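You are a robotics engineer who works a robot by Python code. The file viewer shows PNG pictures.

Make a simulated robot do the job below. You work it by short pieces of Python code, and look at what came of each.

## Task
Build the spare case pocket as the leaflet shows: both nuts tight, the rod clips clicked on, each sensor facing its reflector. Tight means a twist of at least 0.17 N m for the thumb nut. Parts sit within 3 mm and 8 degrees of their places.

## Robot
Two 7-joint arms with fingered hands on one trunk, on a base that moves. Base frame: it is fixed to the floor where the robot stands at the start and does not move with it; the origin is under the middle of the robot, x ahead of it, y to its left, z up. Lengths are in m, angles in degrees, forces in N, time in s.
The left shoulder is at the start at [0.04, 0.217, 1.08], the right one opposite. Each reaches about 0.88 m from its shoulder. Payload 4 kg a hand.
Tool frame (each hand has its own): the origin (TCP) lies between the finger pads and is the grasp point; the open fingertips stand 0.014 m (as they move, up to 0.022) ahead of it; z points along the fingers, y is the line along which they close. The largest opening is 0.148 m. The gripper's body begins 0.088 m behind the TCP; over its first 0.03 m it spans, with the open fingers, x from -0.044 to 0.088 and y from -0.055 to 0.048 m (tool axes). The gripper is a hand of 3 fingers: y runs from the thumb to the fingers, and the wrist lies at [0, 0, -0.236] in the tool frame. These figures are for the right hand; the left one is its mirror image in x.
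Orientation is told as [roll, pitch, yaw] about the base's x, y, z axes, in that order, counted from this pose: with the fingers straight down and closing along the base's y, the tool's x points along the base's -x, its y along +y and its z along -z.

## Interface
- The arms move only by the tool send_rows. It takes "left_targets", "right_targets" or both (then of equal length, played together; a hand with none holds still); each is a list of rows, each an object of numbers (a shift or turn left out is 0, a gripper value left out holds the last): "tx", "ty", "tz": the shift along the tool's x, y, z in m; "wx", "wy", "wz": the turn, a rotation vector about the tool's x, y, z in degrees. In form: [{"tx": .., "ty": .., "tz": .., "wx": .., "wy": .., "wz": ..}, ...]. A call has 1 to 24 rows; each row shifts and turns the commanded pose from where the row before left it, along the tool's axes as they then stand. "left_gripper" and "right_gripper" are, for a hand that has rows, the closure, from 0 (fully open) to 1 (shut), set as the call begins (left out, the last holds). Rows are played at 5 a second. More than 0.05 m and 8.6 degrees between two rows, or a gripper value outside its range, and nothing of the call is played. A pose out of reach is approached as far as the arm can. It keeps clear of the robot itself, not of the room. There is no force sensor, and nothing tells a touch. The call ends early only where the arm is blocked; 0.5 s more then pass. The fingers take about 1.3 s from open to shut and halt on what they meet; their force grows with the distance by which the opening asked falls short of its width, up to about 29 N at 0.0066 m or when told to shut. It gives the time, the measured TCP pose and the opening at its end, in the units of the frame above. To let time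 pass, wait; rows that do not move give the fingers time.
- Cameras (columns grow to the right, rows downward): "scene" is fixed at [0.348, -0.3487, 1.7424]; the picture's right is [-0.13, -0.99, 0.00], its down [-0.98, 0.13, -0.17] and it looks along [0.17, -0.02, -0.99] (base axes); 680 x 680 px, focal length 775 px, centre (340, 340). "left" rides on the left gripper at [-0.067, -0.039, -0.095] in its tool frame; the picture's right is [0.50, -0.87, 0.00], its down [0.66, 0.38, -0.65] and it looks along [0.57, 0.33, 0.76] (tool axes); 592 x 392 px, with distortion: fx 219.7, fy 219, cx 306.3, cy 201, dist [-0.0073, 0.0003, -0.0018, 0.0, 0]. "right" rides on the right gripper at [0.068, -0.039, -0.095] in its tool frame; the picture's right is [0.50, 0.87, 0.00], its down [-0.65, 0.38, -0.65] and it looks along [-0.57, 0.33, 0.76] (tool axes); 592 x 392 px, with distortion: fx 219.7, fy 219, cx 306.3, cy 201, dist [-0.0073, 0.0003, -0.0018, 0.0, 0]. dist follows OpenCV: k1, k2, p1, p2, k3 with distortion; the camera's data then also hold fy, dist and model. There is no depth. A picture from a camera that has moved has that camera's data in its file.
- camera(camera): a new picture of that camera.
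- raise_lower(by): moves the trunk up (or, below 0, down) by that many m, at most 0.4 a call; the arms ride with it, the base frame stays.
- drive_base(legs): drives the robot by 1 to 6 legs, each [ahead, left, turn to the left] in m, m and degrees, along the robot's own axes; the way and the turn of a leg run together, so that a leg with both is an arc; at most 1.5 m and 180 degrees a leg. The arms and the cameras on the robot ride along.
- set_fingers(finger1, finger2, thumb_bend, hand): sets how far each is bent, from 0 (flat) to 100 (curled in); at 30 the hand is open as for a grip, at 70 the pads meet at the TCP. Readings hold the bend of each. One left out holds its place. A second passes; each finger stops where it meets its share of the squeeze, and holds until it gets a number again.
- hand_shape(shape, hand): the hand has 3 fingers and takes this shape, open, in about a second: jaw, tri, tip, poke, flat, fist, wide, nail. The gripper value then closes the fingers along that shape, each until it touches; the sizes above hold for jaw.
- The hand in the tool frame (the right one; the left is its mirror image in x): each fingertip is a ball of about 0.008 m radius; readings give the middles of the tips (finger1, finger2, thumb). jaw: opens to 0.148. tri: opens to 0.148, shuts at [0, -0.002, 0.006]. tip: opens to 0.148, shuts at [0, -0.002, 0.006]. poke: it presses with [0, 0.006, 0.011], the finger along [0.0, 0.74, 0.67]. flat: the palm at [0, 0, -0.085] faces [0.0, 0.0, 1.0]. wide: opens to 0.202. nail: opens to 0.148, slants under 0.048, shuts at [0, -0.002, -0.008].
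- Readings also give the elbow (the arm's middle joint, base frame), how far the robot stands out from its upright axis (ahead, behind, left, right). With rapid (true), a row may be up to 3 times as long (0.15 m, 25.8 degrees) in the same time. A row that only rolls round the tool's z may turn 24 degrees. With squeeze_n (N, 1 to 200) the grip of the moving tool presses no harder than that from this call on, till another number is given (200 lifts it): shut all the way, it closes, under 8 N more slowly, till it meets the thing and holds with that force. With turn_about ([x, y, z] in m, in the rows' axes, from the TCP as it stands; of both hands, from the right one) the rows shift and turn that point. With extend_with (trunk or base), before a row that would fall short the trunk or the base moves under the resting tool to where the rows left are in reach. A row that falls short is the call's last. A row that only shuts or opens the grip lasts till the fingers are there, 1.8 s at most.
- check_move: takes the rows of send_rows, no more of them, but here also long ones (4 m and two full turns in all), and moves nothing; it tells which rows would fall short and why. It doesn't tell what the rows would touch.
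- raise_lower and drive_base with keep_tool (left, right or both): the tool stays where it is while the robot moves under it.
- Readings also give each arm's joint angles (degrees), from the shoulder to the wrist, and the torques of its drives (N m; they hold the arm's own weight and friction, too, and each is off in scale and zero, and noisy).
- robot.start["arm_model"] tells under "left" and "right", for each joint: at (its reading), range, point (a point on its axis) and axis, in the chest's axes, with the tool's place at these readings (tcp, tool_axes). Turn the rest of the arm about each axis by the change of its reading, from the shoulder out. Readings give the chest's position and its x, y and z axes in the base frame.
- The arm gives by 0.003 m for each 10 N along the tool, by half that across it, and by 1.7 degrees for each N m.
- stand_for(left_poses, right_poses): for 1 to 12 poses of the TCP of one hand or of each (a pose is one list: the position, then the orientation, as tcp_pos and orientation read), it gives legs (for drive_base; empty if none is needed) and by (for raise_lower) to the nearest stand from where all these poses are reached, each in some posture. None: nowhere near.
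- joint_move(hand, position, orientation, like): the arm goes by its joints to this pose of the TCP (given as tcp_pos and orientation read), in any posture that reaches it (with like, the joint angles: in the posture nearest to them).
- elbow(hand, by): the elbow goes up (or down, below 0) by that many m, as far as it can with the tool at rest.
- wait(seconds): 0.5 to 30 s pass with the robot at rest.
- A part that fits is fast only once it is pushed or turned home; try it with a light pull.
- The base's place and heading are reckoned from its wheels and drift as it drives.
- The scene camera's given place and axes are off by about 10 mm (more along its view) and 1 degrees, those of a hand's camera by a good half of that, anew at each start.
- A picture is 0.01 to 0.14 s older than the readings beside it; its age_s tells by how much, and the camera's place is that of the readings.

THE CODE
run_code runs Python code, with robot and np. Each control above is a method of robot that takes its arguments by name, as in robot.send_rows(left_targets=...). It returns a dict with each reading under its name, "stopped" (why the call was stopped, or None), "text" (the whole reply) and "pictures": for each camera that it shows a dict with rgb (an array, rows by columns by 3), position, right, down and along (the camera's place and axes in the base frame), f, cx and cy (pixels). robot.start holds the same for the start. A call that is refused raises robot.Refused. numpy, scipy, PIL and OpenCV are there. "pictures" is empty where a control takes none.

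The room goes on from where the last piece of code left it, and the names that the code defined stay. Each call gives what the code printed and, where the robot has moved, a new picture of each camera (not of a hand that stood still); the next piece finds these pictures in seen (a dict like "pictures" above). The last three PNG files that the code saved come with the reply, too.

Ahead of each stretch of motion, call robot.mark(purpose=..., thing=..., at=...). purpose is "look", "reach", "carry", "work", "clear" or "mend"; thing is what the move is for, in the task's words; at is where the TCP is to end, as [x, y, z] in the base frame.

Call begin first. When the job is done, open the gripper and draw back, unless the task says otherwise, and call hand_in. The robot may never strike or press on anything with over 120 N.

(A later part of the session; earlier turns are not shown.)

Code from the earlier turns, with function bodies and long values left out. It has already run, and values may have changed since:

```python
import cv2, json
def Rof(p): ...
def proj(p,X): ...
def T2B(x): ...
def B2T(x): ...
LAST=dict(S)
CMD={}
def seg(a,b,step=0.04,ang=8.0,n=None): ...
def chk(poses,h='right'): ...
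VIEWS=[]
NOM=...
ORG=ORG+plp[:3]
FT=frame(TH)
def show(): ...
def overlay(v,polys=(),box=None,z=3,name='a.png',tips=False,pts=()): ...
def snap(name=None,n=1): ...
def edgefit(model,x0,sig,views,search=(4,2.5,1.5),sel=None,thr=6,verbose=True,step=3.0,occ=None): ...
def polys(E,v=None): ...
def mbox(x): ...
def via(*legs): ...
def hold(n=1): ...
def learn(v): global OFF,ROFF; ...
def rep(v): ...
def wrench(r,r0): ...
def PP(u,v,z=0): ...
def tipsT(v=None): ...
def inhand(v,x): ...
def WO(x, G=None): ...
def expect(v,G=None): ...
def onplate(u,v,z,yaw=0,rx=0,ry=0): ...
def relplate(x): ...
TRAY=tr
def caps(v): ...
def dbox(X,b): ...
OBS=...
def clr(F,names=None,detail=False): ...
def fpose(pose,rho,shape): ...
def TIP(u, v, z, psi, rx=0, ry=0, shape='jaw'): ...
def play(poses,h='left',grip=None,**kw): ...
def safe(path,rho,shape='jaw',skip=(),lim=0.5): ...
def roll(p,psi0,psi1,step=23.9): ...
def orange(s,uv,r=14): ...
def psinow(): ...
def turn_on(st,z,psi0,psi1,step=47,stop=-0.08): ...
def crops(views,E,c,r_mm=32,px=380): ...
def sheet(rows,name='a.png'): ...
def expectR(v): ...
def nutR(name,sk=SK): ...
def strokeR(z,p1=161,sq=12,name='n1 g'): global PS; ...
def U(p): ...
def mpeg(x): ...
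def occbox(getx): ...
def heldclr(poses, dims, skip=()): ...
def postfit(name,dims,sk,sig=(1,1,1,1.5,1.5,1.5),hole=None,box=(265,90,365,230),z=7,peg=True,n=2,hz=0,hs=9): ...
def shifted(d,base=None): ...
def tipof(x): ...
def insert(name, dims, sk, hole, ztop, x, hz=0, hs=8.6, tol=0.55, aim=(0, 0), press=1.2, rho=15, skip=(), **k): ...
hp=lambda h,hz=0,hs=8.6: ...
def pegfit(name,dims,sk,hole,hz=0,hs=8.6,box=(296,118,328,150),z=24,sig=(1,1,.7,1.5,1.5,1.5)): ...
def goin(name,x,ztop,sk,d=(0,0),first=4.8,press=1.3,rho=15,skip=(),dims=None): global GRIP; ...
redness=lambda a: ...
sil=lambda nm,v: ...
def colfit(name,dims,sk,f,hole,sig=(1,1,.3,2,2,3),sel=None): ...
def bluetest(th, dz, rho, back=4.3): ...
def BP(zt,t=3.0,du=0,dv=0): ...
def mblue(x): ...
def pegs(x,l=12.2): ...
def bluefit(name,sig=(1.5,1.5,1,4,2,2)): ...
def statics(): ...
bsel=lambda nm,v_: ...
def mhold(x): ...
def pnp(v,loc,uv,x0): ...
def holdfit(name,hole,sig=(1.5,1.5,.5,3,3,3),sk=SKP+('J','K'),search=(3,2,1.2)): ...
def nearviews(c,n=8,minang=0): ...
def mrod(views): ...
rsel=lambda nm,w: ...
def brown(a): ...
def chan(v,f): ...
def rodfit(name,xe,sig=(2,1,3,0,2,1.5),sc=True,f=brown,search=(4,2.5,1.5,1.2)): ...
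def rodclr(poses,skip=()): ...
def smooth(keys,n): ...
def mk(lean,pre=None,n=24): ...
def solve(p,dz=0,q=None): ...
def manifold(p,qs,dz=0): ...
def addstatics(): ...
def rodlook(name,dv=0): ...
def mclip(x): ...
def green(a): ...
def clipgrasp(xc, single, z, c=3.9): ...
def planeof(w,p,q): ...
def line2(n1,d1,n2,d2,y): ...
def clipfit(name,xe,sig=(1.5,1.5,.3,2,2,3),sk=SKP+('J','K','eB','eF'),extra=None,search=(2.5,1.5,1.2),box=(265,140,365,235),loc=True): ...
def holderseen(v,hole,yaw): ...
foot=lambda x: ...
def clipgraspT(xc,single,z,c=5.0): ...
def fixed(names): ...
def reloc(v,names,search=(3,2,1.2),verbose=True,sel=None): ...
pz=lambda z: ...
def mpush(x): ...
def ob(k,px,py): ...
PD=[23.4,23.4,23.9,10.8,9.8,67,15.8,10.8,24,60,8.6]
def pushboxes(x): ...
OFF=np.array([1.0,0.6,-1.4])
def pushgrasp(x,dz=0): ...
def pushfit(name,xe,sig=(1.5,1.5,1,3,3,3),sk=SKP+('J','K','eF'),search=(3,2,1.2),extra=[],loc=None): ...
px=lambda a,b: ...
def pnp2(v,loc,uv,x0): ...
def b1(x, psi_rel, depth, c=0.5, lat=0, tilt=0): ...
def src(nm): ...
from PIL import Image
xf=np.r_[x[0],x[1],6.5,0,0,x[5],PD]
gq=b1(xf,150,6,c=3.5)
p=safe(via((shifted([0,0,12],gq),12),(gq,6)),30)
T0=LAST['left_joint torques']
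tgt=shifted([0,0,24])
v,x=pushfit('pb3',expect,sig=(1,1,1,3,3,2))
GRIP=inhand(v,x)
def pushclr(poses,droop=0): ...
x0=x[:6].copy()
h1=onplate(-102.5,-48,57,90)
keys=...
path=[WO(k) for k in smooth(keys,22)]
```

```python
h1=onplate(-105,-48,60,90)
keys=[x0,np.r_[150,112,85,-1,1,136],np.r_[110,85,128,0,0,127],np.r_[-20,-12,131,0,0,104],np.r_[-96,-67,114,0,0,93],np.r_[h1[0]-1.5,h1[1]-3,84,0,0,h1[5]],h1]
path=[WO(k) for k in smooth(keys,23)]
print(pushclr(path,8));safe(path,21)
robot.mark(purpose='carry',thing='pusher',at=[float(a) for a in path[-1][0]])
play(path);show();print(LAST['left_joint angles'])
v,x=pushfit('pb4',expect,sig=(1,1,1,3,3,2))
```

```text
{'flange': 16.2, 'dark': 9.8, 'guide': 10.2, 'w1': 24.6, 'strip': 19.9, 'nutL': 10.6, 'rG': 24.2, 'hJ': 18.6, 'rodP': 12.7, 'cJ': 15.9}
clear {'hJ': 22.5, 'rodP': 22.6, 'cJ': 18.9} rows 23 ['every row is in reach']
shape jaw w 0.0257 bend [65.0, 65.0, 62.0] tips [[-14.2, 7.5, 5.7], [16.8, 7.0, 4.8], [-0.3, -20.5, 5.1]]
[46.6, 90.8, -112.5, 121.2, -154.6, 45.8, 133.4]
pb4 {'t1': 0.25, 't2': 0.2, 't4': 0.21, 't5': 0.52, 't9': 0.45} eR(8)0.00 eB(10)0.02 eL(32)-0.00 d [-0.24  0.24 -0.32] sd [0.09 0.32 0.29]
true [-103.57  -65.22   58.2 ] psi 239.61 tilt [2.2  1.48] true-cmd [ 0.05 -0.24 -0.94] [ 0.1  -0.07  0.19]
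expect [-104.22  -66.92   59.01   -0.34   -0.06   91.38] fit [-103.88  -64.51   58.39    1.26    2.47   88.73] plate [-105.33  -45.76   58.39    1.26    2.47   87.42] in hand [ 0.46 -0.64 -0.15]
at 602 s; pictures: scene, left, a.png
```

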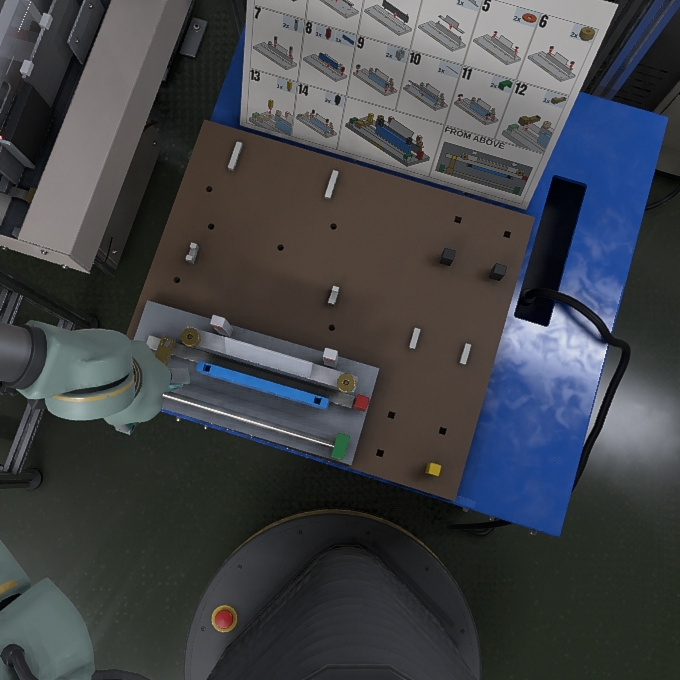

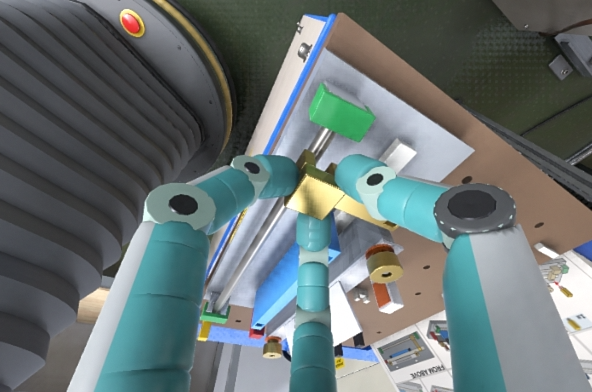

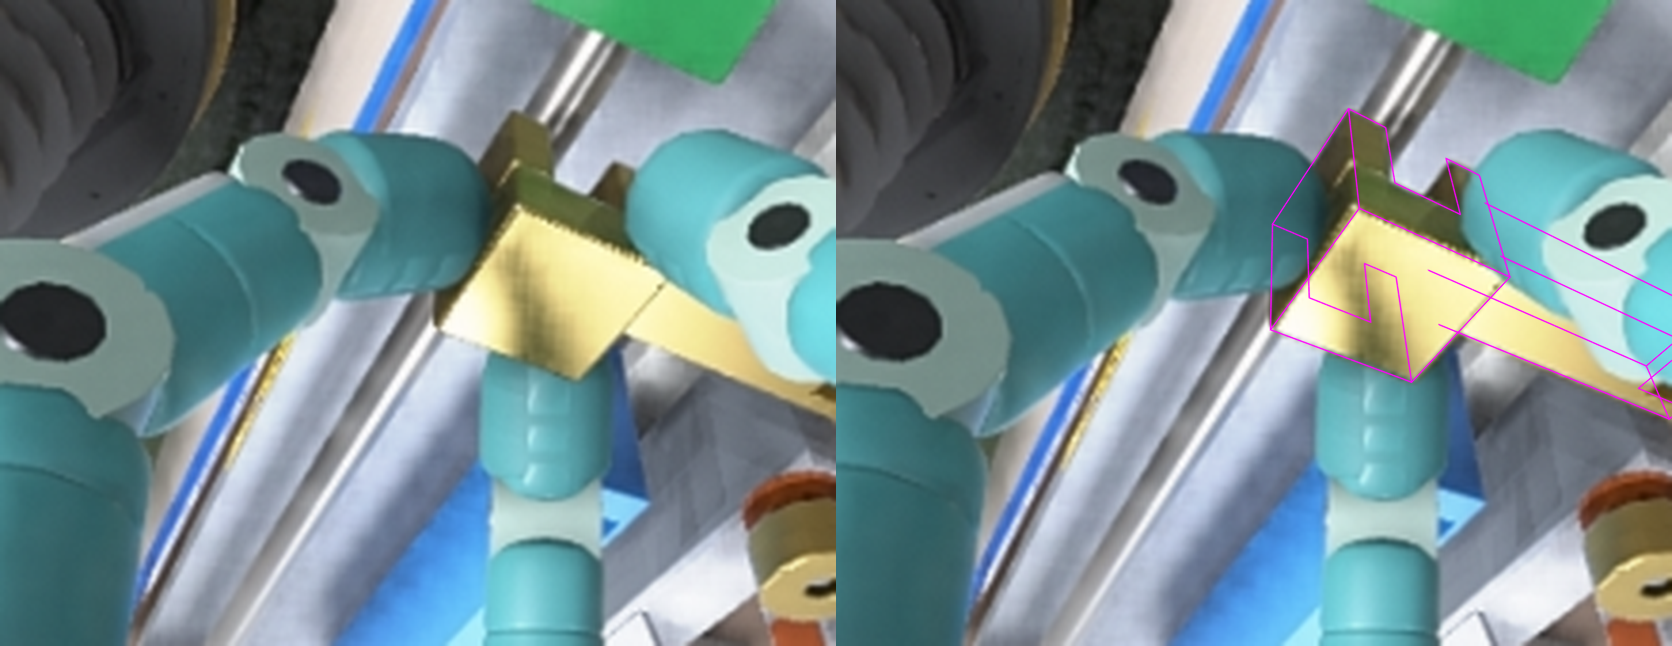

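```python
x2=edgefit(mpush,x,[1.5,1.5,1.5,4,4,3]+[0]*11,[v],search=(2,1.2,1),step=0.7,thr=5,verbose=2)
print(relplate(x2))
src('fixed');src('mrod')
E=fixed(['blue','plate'])+mbox(OBS['cJ'])+mbox(OBS['strip'])
rodl=[[PP(-130,-47+a,18.3+b),PP(130,-47+a,18.3+b)] for a,b in((-4.6,-2),(4.6,2))]
b=(230,70,430,290)
sheet([[overlay(v,box=b,z=4.2,name=None),overlay(v,polys(mpush(x2))+polys(E)+rodl,box=b,z=4.2,name=None)]])
```

```text
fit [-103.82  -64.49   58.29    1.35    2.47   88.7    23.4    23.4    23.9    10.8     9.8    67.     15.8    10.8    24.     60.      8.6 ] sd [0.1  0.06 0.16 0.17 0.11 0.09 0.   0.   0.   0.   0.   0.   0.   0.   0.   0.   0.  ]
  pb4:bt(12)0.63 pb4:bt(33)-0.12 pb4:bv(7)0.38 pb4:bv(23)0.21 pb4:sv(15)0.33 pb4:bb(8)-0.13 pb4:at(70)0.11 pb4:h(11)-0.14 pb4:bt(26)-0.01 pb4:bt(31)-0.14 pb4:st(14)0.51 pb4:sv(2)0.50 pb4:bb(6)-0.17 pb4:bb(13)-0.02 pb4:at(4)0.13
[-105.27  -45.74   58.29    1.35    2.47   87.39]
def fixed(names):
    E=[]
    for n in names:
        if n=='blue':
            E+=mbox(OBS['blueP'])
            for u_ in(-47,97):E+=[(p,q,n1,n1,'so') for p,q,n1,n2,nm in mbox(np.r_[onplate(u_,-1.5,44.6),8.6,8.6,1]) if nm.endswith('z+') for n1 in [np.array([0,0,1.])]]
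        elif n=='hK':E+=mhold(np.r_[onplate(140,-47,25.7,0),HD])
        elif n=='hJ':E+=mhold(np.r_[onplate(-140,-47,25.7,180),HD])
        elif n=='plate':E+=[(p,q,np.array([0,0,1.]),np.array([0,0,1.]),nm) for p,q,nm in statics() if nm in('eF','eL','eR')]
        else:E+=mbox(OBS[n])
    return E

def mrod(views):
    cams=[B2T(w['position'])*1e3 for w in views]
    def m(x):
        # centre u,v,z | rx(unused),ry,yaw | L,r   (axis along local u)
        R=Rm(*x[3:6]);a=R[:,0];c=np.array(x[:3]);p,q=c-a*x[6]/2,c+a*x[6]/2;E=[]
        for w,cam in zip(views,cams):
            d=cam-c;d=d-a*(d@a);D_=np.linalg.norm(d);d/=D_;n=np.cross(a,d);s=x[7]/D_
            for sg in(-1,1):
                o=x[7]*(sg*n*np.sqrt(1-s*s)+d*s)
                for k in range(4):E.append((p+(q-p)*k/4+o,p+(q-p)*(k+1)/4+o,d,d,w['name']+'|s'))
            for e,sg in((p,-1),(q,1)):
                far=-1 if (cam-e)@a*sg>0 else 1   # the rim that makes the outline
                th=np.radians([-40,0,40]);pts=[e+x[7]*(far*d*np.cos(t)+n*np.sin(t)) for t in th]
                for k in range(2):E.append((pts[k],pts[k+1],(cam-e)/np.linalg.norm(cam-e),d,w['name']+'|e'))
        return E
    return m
at 602 s; pictures: a.png
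```

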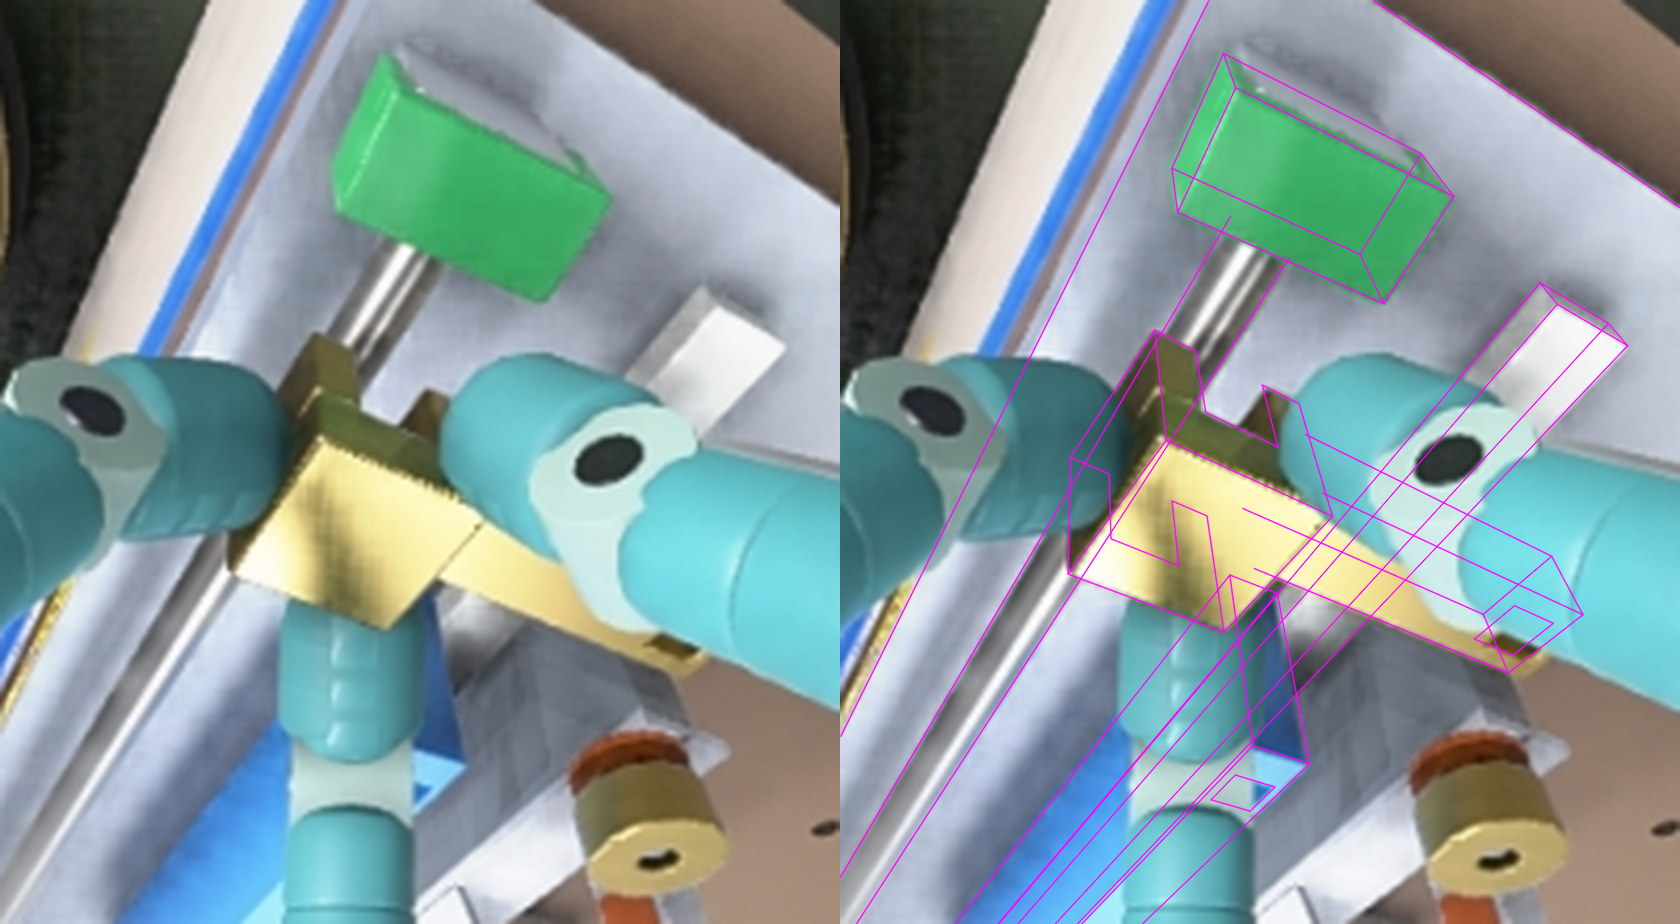

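```python
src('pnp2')
b=(275,140,415,245)
im=overlay(v,box=b,z=11,name=None)
for X in range(280,415,10):cv2.line(im,(int((X-b[0]+.5)*11),0),(int((X-b[0]+.5)*11),12),(255,0,0),2);cv2.putText(im,str(X),(int((X-b[0])*11)-12,28),0,0.5,(255,0,0),1)
for Y in range(140,245,10):cv2.line(im,(0,int((Y-b[1]+.5)*11)),(12,int((Y-b[1]+.5)*11)),(255,0,0),2);cv2.putText(im,str(Y),(14,int((Y-b[1])*11)+10),0,0.5,(255,0,0),1)
Image.fromarray(im).save('a.png')
```

```text
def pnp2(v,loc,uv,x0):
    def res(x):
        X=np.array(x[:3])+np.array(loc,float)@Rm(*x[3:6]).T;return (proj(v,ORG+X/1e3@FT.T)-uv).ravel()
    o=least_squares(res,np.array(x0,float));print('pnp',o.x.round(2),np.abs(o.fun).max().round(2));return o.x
at 602 s; pictures: a.png
```

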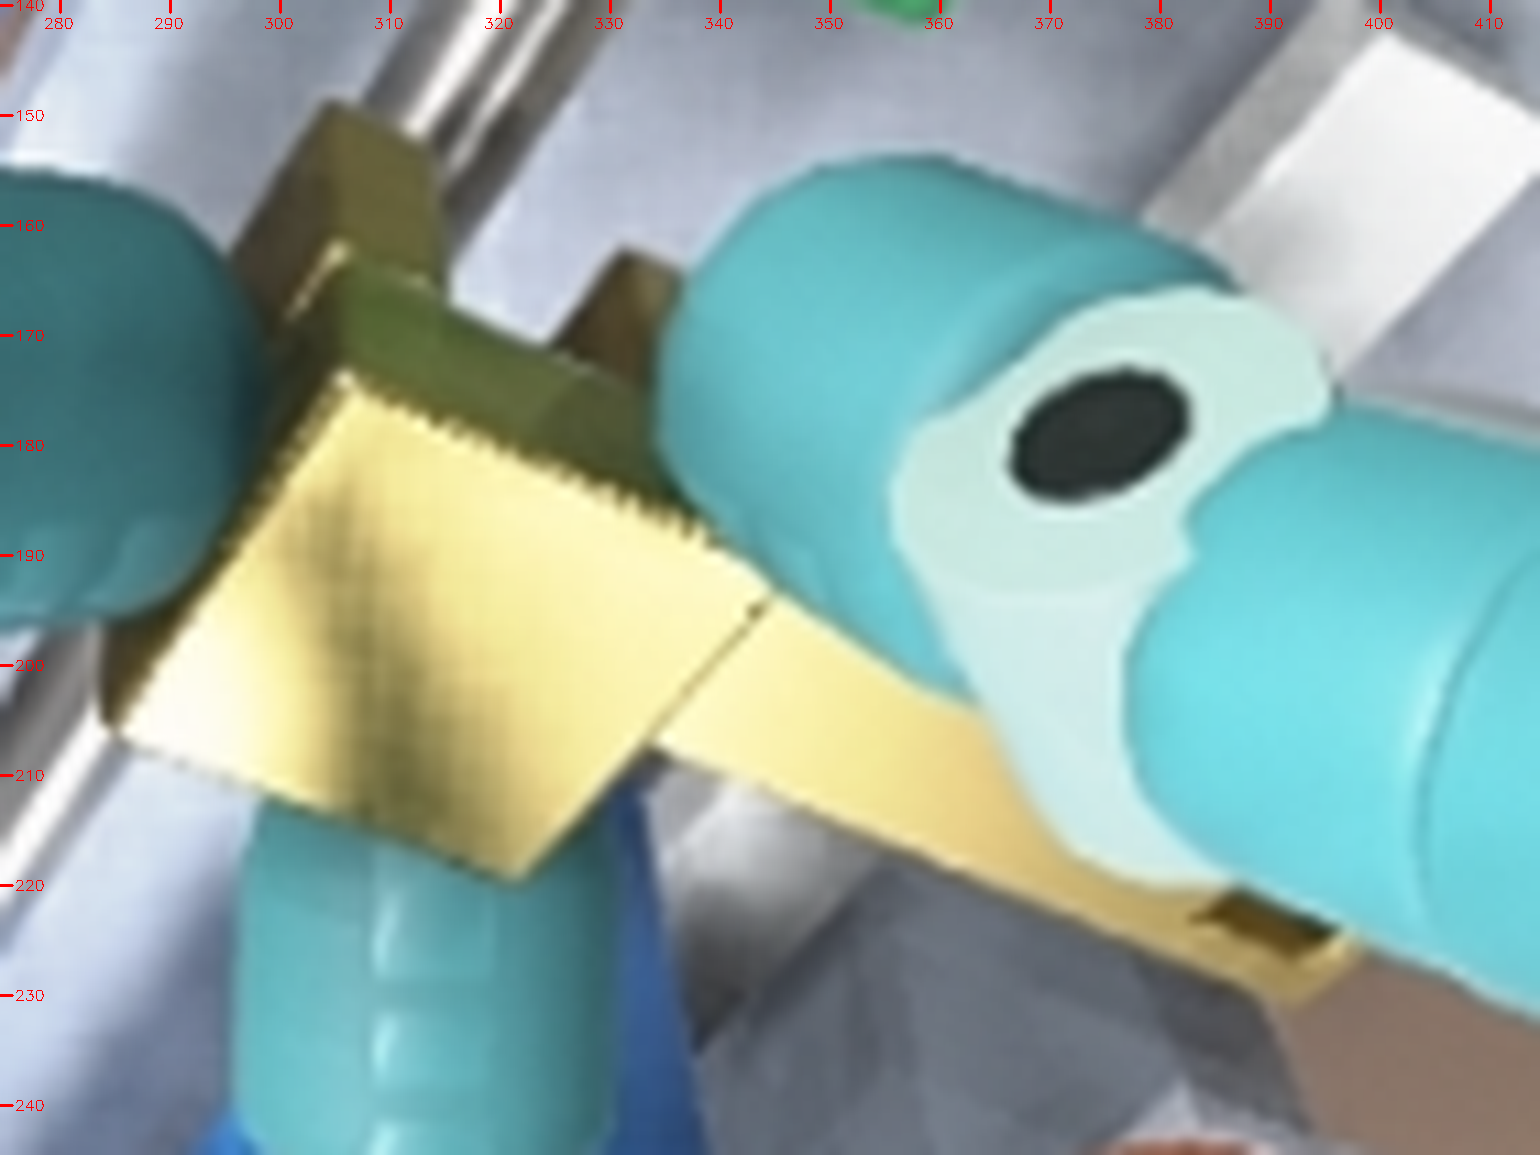

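```python
loc=[(-11.7,11.7,0),(-11.7,-11.7,0),(11.7,-11.7,0),(-11.7,11.7,-23.9),(-5.4,11.7,-23.9),(5.4,11.7,-23.9),(67,-7.9,-10.8),(64.3,-4.3,-10.8),(55.7,-4.3,-10.8)]
uv=np.array([(343,378),(113,738),(518,886),(332,97),(425,135),(625,247),(1292,1008),(1290,960),(1190,920)])/11-.5+np.array(b[:2])
xp=pnp2(v,loc,uv,x[:6]);print(relplate(xp))
x2=edgefit(mpush,np.r_[xp,PD],[1,1,1,2,2,2]+[0]*11,[v],search=(1.2,1),step=0.7,thr=5,verbose=2);print(relplate(x2))
sheet([[overlay(v,polys(mpush(np.r_[xp,PD])),box=b,z=6,name=None),overlay(v,polys(mpush(x2)),box=b,z=6,name=None)]])
```

```text
pnp [-104.11  -64.81   58.67    1.05    0.88   89.77] 1.44
[-105.57  -46.06   58.67    1.05    0.88   88.47]
fit [-103.86  -64.53   58.37    1.47    2.36   88.73   23.4    23.4    23.9    10.8     9.8    67.     15.8    10.8    24.     60.      8.6 ] sd [0.09 0.06 0.15 0.17 0.12 0.09 0.   0.   0.   0.   0.   0.   0.   0.   0.   0.   0.  ]
  pb4:bt(12)0.54 pb4:bt(32)-0.13 pb4:bv(7)0.29 pb4:bv(30)0.26 pb4:sv(16)0.42 pb4:bb(9)-0.09 pb4:at(70)0.10 pb4:h(12)-0.11 pb4:bt(26)0.00 pb4:bt(30)-0.13 pb4:st(14)0.54 pb4:sv(1)0.45 pb4:bb(6)-0.09 pb4:bb(13)-0.04 pb4:at(2)0.05
[-105.31  -45.78   58.37    1.47    2.36   87.42]
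at 602 s; pictures: a.png
```

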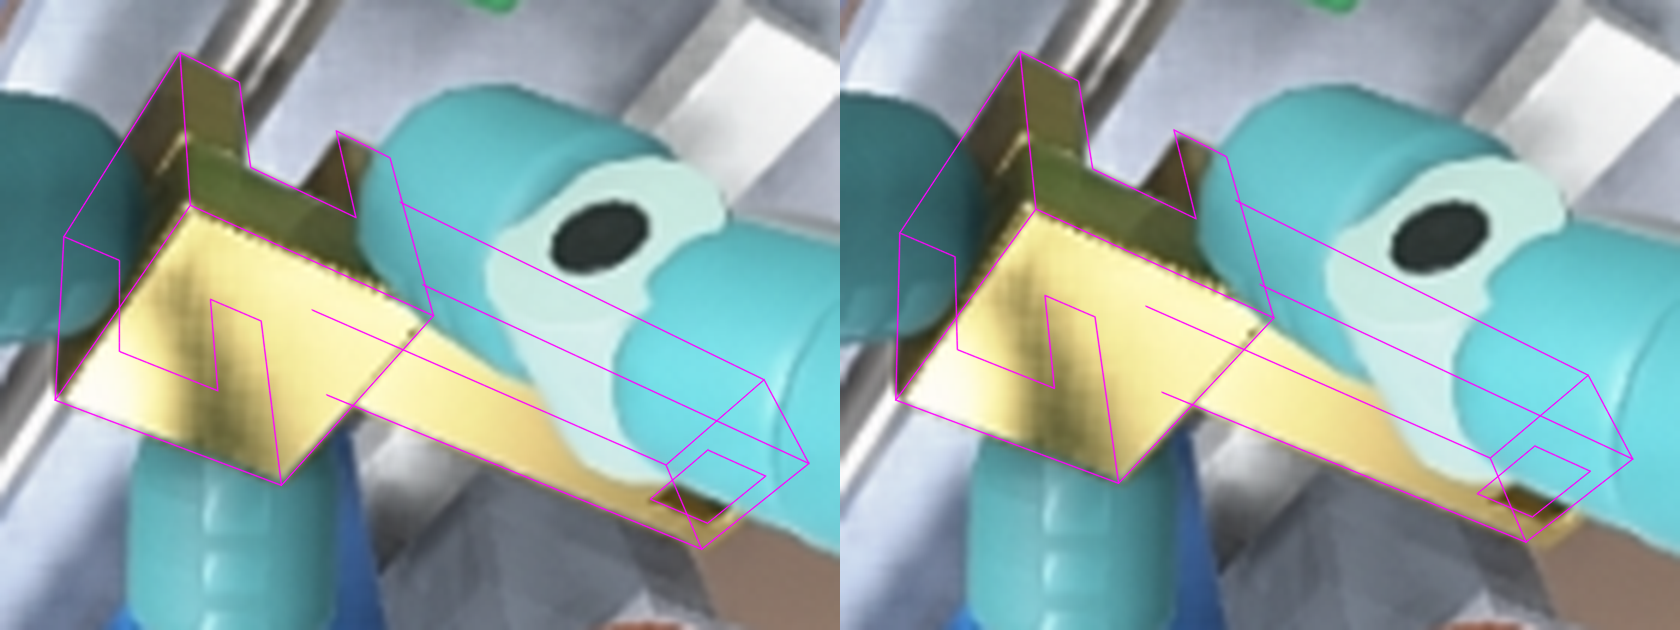

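```python
learn(v);GRIP=inhand(v,xp);print(GRIP[0].round(2),OFF)
k=[WO(onplate(-102.5,-47.1,51,90)),WO(onplate(-101.5,-47.1,43,90)),WO(onplate(-101.5,-47.1,32.8,90))]
path=via((k[0],5),(k[1],4),(k[2],3.5))
print(pushclr(path));safe(path,21,skip=('rodP',));print(clr(fpose(k[2],24,'jaw'),['rodP','cJ','hJ','blueP'],True))
T0=LAST['left_joint torques']
robot.mark(purpose='carry',thing='pusher',at=[float(a) for a in path[-1][0]])
play(path);show();print(wrench(LAST,T0)[0])
v,x=pushfit('pb5',expect,sig=(1,1,1,2,2,2),search=(2,1.2))
```

```text
[ 0.09 -0.69 -0.44] [ 0.0488 -0.2387 -0.9412]
{'dark': 6.3, 'guide': 7.9, 'plate': 8.7, 'strip': 0.7, 'nutL': 10.3, 'hJ': 16.7, 'rodP': -0.3, 'cJ': 14.6}
clear {'plate': 17.7, 'blueP': 12.9, 'hJ': 4.4, 'cJ': 3.3} rows 8 ['every row is in reach']
{'blueP': [67.8, 11.5, 59.6], 'hJ': [25.3, 44.0, 2.2], 'rodP': [11.3, -0.3, 0.1], 'cJ': [23.5, 44.7, 1.3]}
shape jaw w 0.0257 bend [65.0, 65.0, 62.0] tips [[-16.7, 7.8, 5.7], [17.0, 9.3, 5.2], [-0.3, -20.5, 5.1]]
[-0.7  0.6 -1.4]
pb5 {'t1': 0.61, 't2': 1.69, 't5': 0.41, 't6': 1.73, 't9': 0.2} eR(9)-0.03 eB(10)0.01 eL(32)0.00 d [0.74 1.21 0.7 ] sd [0.07 0.36 0.25]
true [-98.84 -65.31  32.52] psi 240.78 tilt [2.96 0.68] true-cmd [ 0.66  0.6  -0.75] [-0.    0.12 -0.22]
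expect [-99.4  -64.91  32.99   0.19   0.11  90.9 ] fit [-98.99 -64.52  32.29   0.81  -0.74  90.85] plate [-100.45  -45.88   32.29    0.81   -0.74   89.55] in hand [ 0.61 -0.51  0.27]
at 604 s; pictures: scene, left, a.png
```

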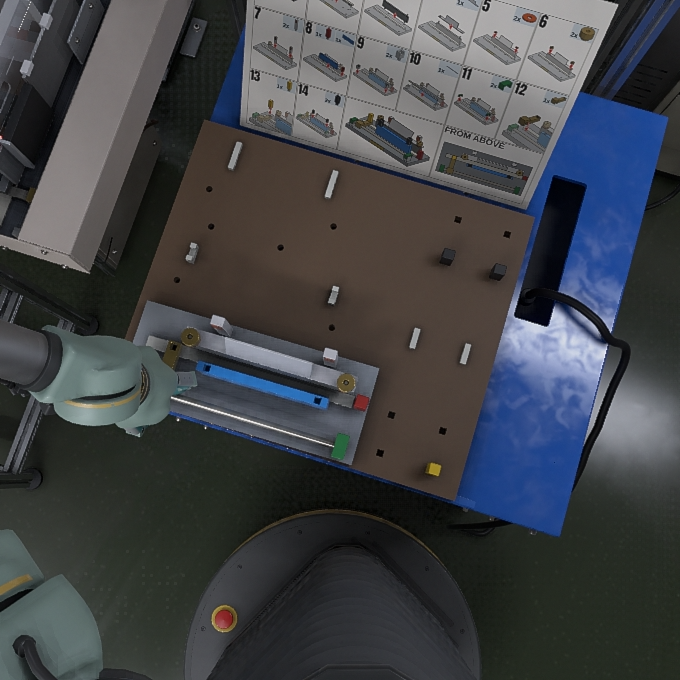

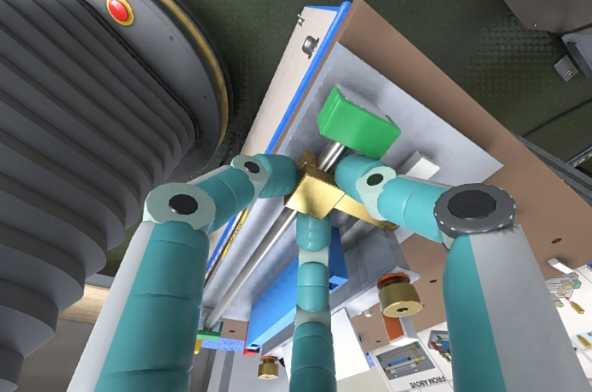

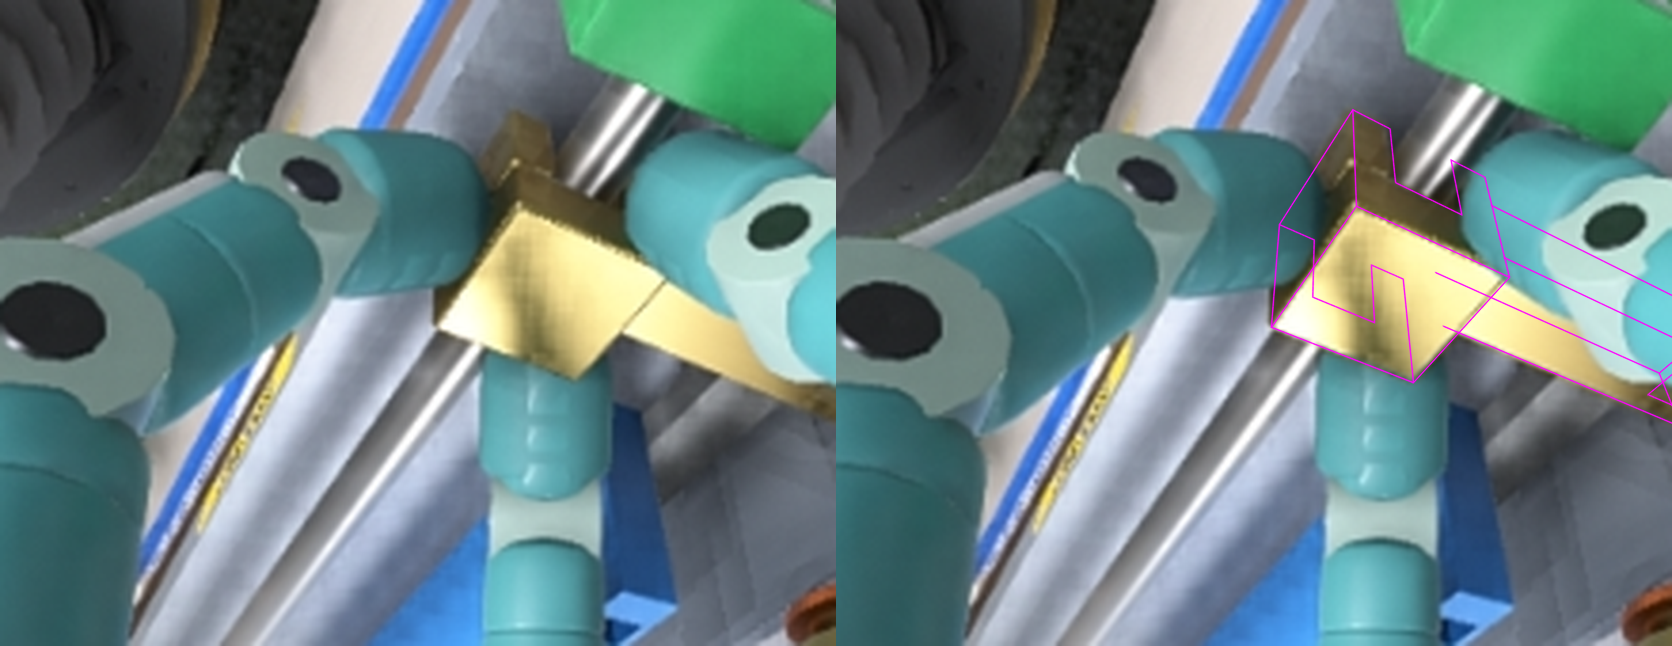

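```python
v=reloc(v,['blue','plate','cJ','strip']);rep(v)
x=edgefit(mpush,np.r_[expect(v),PD],[1,1,1,2,2,2]+[0]*11,[v],search=(2,1.2,1),step=0.7,thr=5,verbose=0);print(relplate(x))
learn(v)
xs=np.r_[onplate(relplate(x)[0],-47,32.6,90),PD];OBS['pB'],OBS['pA']=pushboxes(xs)
def f2at(u,vv,z,rho,psi):
    p=PP(u,vv,z);a=np.radians(psi-210);return TIP(p[0]-rho*np.cos(a),p[1]-rho*np.sin(a),p[2],psi)
u0=relplate(x)[0]
for psi in(241,235,230):
  for rho in(36,42):
    out=[]
    for u in(u0+7.9+8+2.5,-110+7.9+8):
        c=clr(fpose(f2at(u,-25.5,18.5,rho,psi),rho,'jaw'),detail=True);out.append({k:a for k,a in c.items() if min(a)<7 and k!='pA'})
    print(psi,rho,out)
```

```text
fit [-0.65 -1.59 -0.44] sd [0.03 0.05 0.06]
true [-98.93 -64.93  32.26] psi 240.71 tilt [2.9  0.76] true-cmd [ 0.58  0.98 -1.01] [-0.06  0.2  -0.3 ]
[-101.    -46.12   32.81    1.64   -0.55   89.11]
241 36 [{'blueP': [81.8, 1.7, 78.9], 'hJ': [19.4, 42.4, 1.8], 'cJ': [16.9, 42.9, -1.5], 'pB': [12.7, 4.0, 25.8]}, {'hJ': [13.6, 31.2, 5.1], 'cJ': [10.8, 31.5, 2.3], 'pB': [16.2, 2.0, 36.9]}]
241 42 [{'blueP': [92.1, 2.9, 89.1], 'hJ': [24.2, 42.4, 4.4], 'cJ': [21.4, 42.9, 1.5], 'pB': [22.3, 4.0, 35.9]}, {'pB': [26.6, 2.0, 47.2]}]
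235 36 [{'blueP': [82.4, 2.7, 77.4], 'cJ': [10.6, 42.9, 5.0], 'pB': [10.3, 4.0, 28.0]}, {'cJ': [6.3, 31.5, 7.2], 'pB': [16.9, 2.0, 38.5]}]
235 42 [{'blueP': [92.8, 3.7, 87.6], 'pB': [20.4, 4.0, 37.8]}, {'pB': [27.1, 2.0, 48.6]}]
230 36 [{'blueP': [82.8, 3.7, 76.1], 'cJ': [5.3, 43.0, 10.3], 'pB': [9.5, 4.0, 30.1]}, {'hJ': [5.5, 31.2, 15.0], 'cJ': [2.6, 31.6, 11.8], 'pB': [18.2, 2.0, 39.9]}]
230 42 [{'blueP': [93.2, 4.6, 86.1], 'pB': [19.8, 4.0, 39.8]}, {'pB': [28.2, 2.0, 50.0]}]
at 604 s; pictures: none, as the robot has not moved
```

```python
st=f2at(u0+7.9+8+2.5,-25,44,42,233)
robot.mark(purpose='clear',thing='pusher',at=[float(a) for a in shifted([0,0,17])[0]])
play(hold(1),grip=0.79);show()
play(via((shifted([0,0,17]),8.5)))
robot.mark(purpose='reach',thing='pusher',at=[float(a) for a in st[0]])
play(safe(via((st,9,4)),np.array([33,33,33.])),grip=0.54);show()
v=snap('pb6',2);v=reloc(v,['blue','plate','cJ','strip']);rep(v)
x=edgefit(mpush,xs,[1.5,0.5,0.5,1,1,2]+[0]*11,[v],search=(3,2,1.2),step=0.7,thr=5,verbose=2);print(relplate(x))
b=(200,100,420,290)
sheet([[overlay(v,box=b,z=3.8,name=None),overlay(v,polys(mpush(x))+polys(fixed(['blue','cJ','strip'])),box=b,z=3.8,name=None)]])
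```

```text
shape jaw w 0.0294 bend [64.0, 63.0, 61.0] tips [[-17.8, 9.1, 5.8], [18.8, 10.4, 5.7], [0.1, -23.2, 5.8]]
clear {'blueP': 12.7, 'hJ': 12.4, 'rodP': 16.3, 'cJ': 7.2, 'pB': 5.4, 'pA': 14.3} rows 3 ['every row is in reach']
shape jaw w 0.0672 bend [52.0, 52.0, 52.0] tips [[-35.9, 20.4, 5.7], [35.4, 20.9, 6.0], [0.3, -41.7, 6.7]]
fit [-0.14  1.21  0.61] sd [0.05 0.05 0.08]
true [-119.69  -58.67   49.71] psi 233.46 tilt [-0.05 -0.38] true-cmd [ 1.17  1.96 -0.91] [-0.11 -0.18  0.17]
fit [-99.71 -65.    33.1    0.88   0.05  90.72  23.4   23.4   23.9   10.8    9.8   67.    15.8   10.8   24.    60.     8.6 ] sd [0.12 0.04 0.16 0.19 0.12 0.09 0.   0.   0.   0.   0.   0.   0.   0.   0.   0.   0.  ]
  pb6:bt(32)0.59 pb6:bt(33)-0.96 pb6:bv(34)0.16 pb6:bv(34)-0.02 pb6:sv(19)0.30 pb6:bb(8)-0.31 pb6:at(73)-0.04 pb6:h(12)-0.17 pb6:h(12)0.27 pb6:bt(33)-0.05 pb6:bt(33)0.56 pb6:st(14)0.19 pb6:bv(34)-0.62 pb6:sv(8)-1.07 pb6:bb(6)-0.10 pb6:at(69)0.07 pb6:ab(73)0.07 pb6:av(18)0.20 pb6:h(12)-0.11 pb6:h(12)0.08 pb6:bb(29)0.03 pb6:at(22)-0.17
[-101.18  -46.35   33.1     0.88    0.05   89.41]
at 607 s; pictures: scene, left, a.png
```

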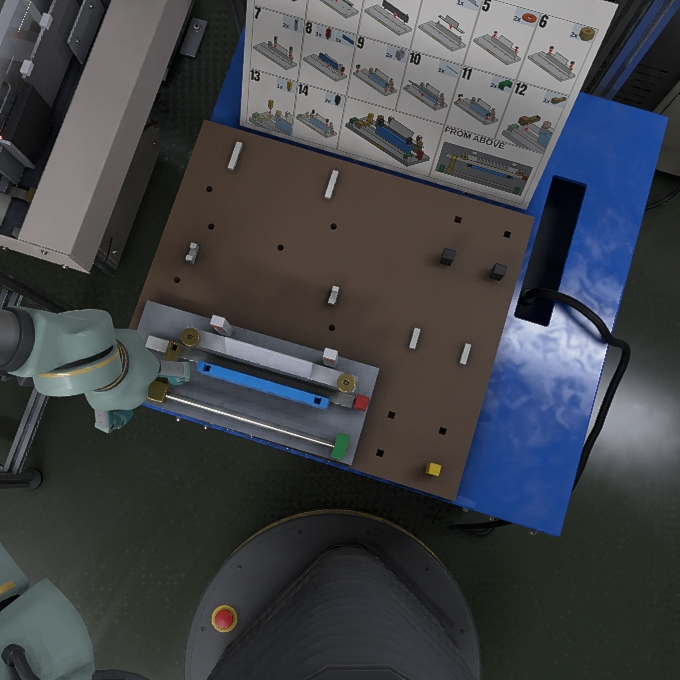

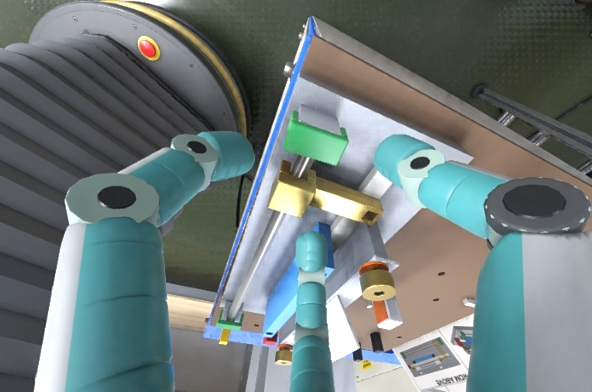

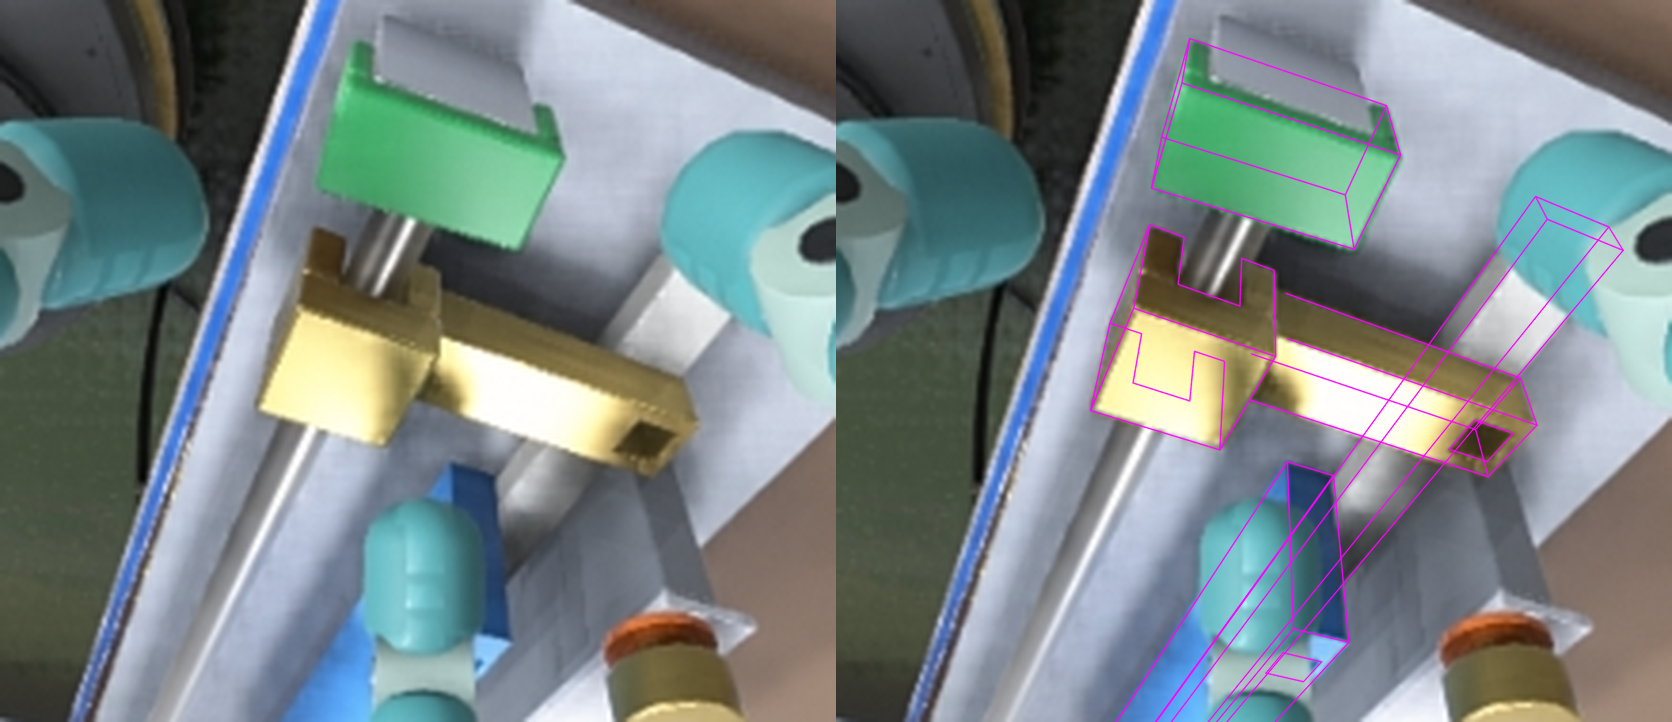

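```python
learn(v);OFF=np.array([0.9,1.5,-0.9])
OBS['pB'],OBS['pA']=pushboxes(np.r_[x[:3],0,0,x[5]]);u0=relplate(x)[0]
a=f2at(u0+7.9+8+2.2,-24.5,18.5,41.2,233);e=f2at(-110+7.9+7.8,-24.5,18.5,41.2,233)
p1=safe(via((shifted([0,0,9],a),9),(a,4.5)),41.2)
p2=via((e,2.8))
robot.mark(purpose='reach',thing='pusher',at=[float(t) for t in a[0]])
play(p1);T0=LAST['left_joint torques']
robot.mark(purpose='work',thing='pusher',at=[float(t) for t in e[0]])
play(p2);show();print(wrench(LAST,T0)[0])
v=snap('pb7',2);v=reloc(v,['blue','plate','cJ','strip']);rep(v)
xe=np.r_[onplate(-109.5,-46.6,33,90),PD]
x=edgefit(mpush,xe,[2,0.5,0.5,1,1,2]+[0]*11,[v],search=(4,2,1.2),step=0.7,thr=5,verbose=1);print(relplate(x))
b=(190,100,440,300)
sheet([[overlay(v,box=b,z=3.3,name=None),overlay(v,polys(mpush(x))+polys(fixed(['blue','cJ','strip'])),box=b,z=3.3,name=None)]])
```

```text
clear {'plate': 10.3, 'strip': 17.6, 'nutL': 21.8, 'blueP': 3.5, 'hJ': 13.8, 'rodP': 9.4, 'cJ': 10.6, 'pB': 4.0, 'pA': 2.0} rows 4 ['every row is in reach']
shape jaw w 0.0673 bend [52.0, 51.0, 52.0] tips [[-35.9, 20.4, 5.7], [37.2, 20.6, 6.1], [0.3, -41.7, 6.7]]
[-1.2 -0.8  3.5]
fit [-0.68 -1.35  0.06] sd [0.06 0.05 0.09]
true [-132.13  -59.41   23.14] psi 232.97 tilt [-0.09  0.02] true-cmd [ 0.03  1.19 -1.86] [-0.21 -0.15  0.14]
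fit [-107.31  -65.07   32.72    0.97   -0.1    91.07   23.4    23.4    23.9    10.8     9.8    67.     15.8    10.8    24.     60.      8.6 ] sd [0.12 0.04 0.1  0.19 0.07 0.09 0.   0.   0.   0.   0.   0.   0.   0.   0.   0.   0.  ]
[-108.77  -46.24   32.72    0.97   -0.1    89.76]
at 611 s; pictures: scene, left, a.png
```

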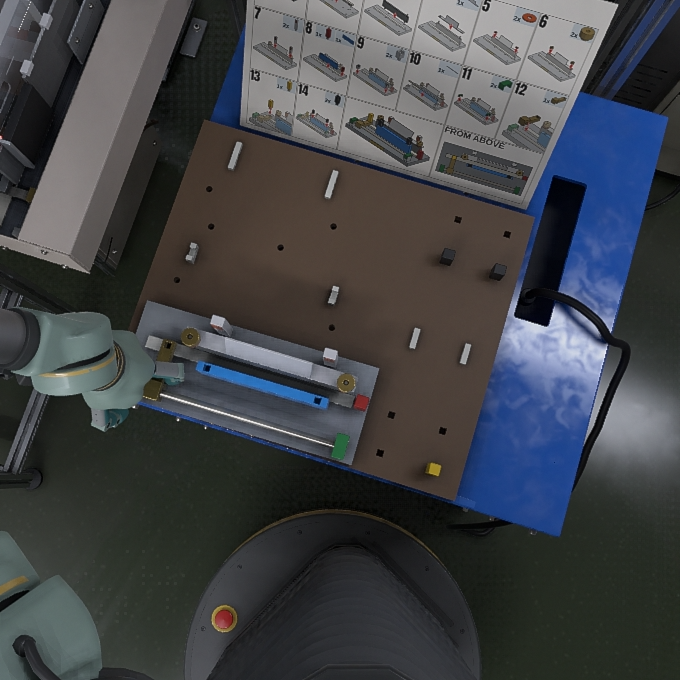

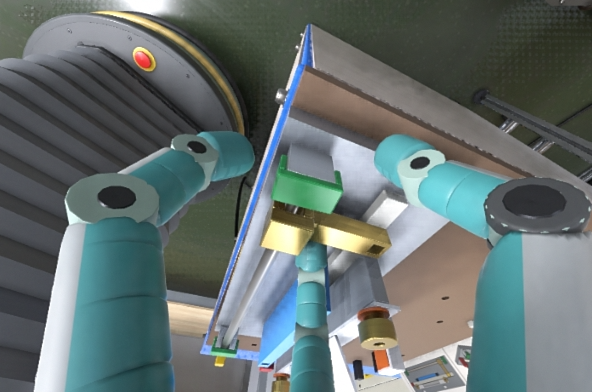

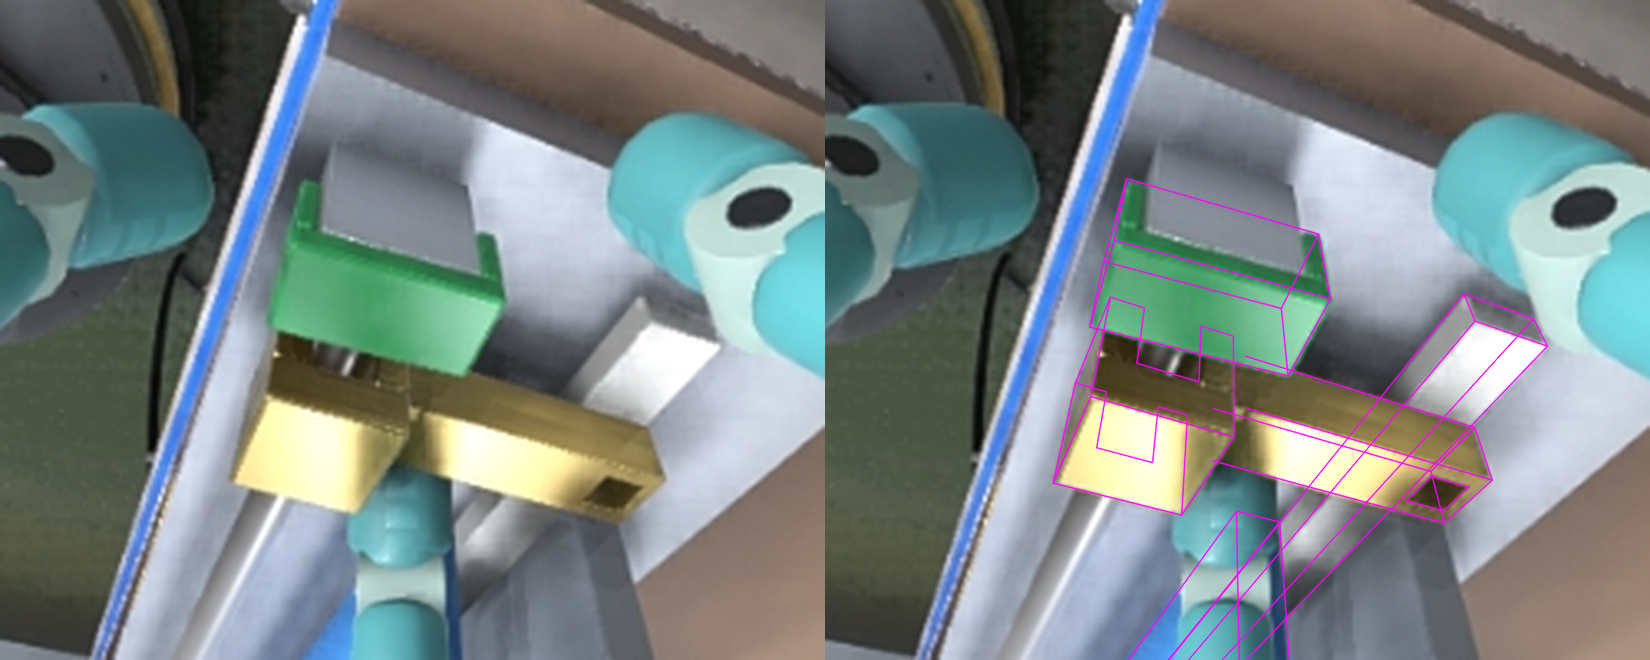

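```python
print(NOM);print(TRAY)
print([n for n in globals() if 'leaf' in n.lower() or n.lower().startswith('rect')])
def leafimg(v,u0,u1,z0,z1,s=6):
    U,Z=np.meshgrid(np.arange(u0,u1,1/s),np.arange(z1,z0,-1/s/1.19));X=np.stack([U,344+0.645*Z,Z],-1).reshape(-1,3)
    uv=proj(v,ORG+X/1e3@FT.T).reshape(U.shape+(2,)).astype(np.float32);return cv2.remap(v['rgb'],uv[...,0],uv[...,1],cv2.INTER_CUBIC)
c=T2B(np.array([210,344+0.645*20,20.])/1e3);sc=[]
for w in VIEWS:
    try:
        Xc=Rof(w)@(c-w['position'])
        if Xc[2]<0.03:continue
        uv=proj(w,c)
        if not(40<uv[0]<550 and 25<uv[1]<367):continue
        du=np.linalg.norm(proj(w,c+FT@np.array([0.001,0,0]))-uv);sc.append((round(du,2),w.get('name'),uv.round(0)))
    except Exception as e:pass
sc.sort(key=lambda a:-a[0]);print(sc[:12])
VN={w.get('name'):w for w in VIEWS}
ims=[leafimg(VN[s[1]],110,310,-25,65,4) for s in sc[:6]]
sheet([ims[0:2],ims[2:4],ims[4:6]])
```

```text
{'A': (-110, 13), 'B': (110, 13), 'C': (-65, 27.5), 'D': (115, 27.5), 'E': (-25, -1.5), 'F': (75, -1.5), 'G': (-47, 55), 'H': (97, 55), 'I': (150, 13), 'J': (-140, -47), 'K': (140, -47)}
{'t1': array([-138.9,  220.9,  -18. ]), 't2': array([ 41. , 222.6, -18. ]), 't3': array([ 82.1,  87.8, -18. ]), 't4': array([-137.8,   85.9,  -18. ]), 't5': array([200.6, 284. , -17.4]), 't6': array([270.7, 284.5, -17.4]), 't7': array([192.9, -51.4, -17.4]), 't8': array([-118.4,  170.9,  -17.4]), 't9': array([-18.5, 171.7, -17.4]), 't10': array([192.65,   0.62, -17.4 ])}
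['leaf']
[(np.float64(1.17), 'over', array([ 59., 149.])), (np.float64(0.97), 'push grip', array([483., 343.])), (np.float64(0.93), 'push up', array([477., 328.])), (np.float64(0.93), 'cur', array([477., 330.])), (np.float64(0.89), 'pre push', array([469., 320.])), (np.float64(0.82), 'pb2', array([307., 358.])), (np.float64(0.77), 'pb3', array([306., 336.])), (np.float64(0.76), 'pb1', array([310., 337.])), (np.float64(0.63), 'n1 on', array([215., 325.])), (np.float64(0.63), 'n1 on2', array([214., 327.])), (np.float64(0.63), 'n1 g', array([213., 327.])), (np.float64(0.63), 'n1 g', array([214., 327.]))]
at 611 s; pictures: a.png
```

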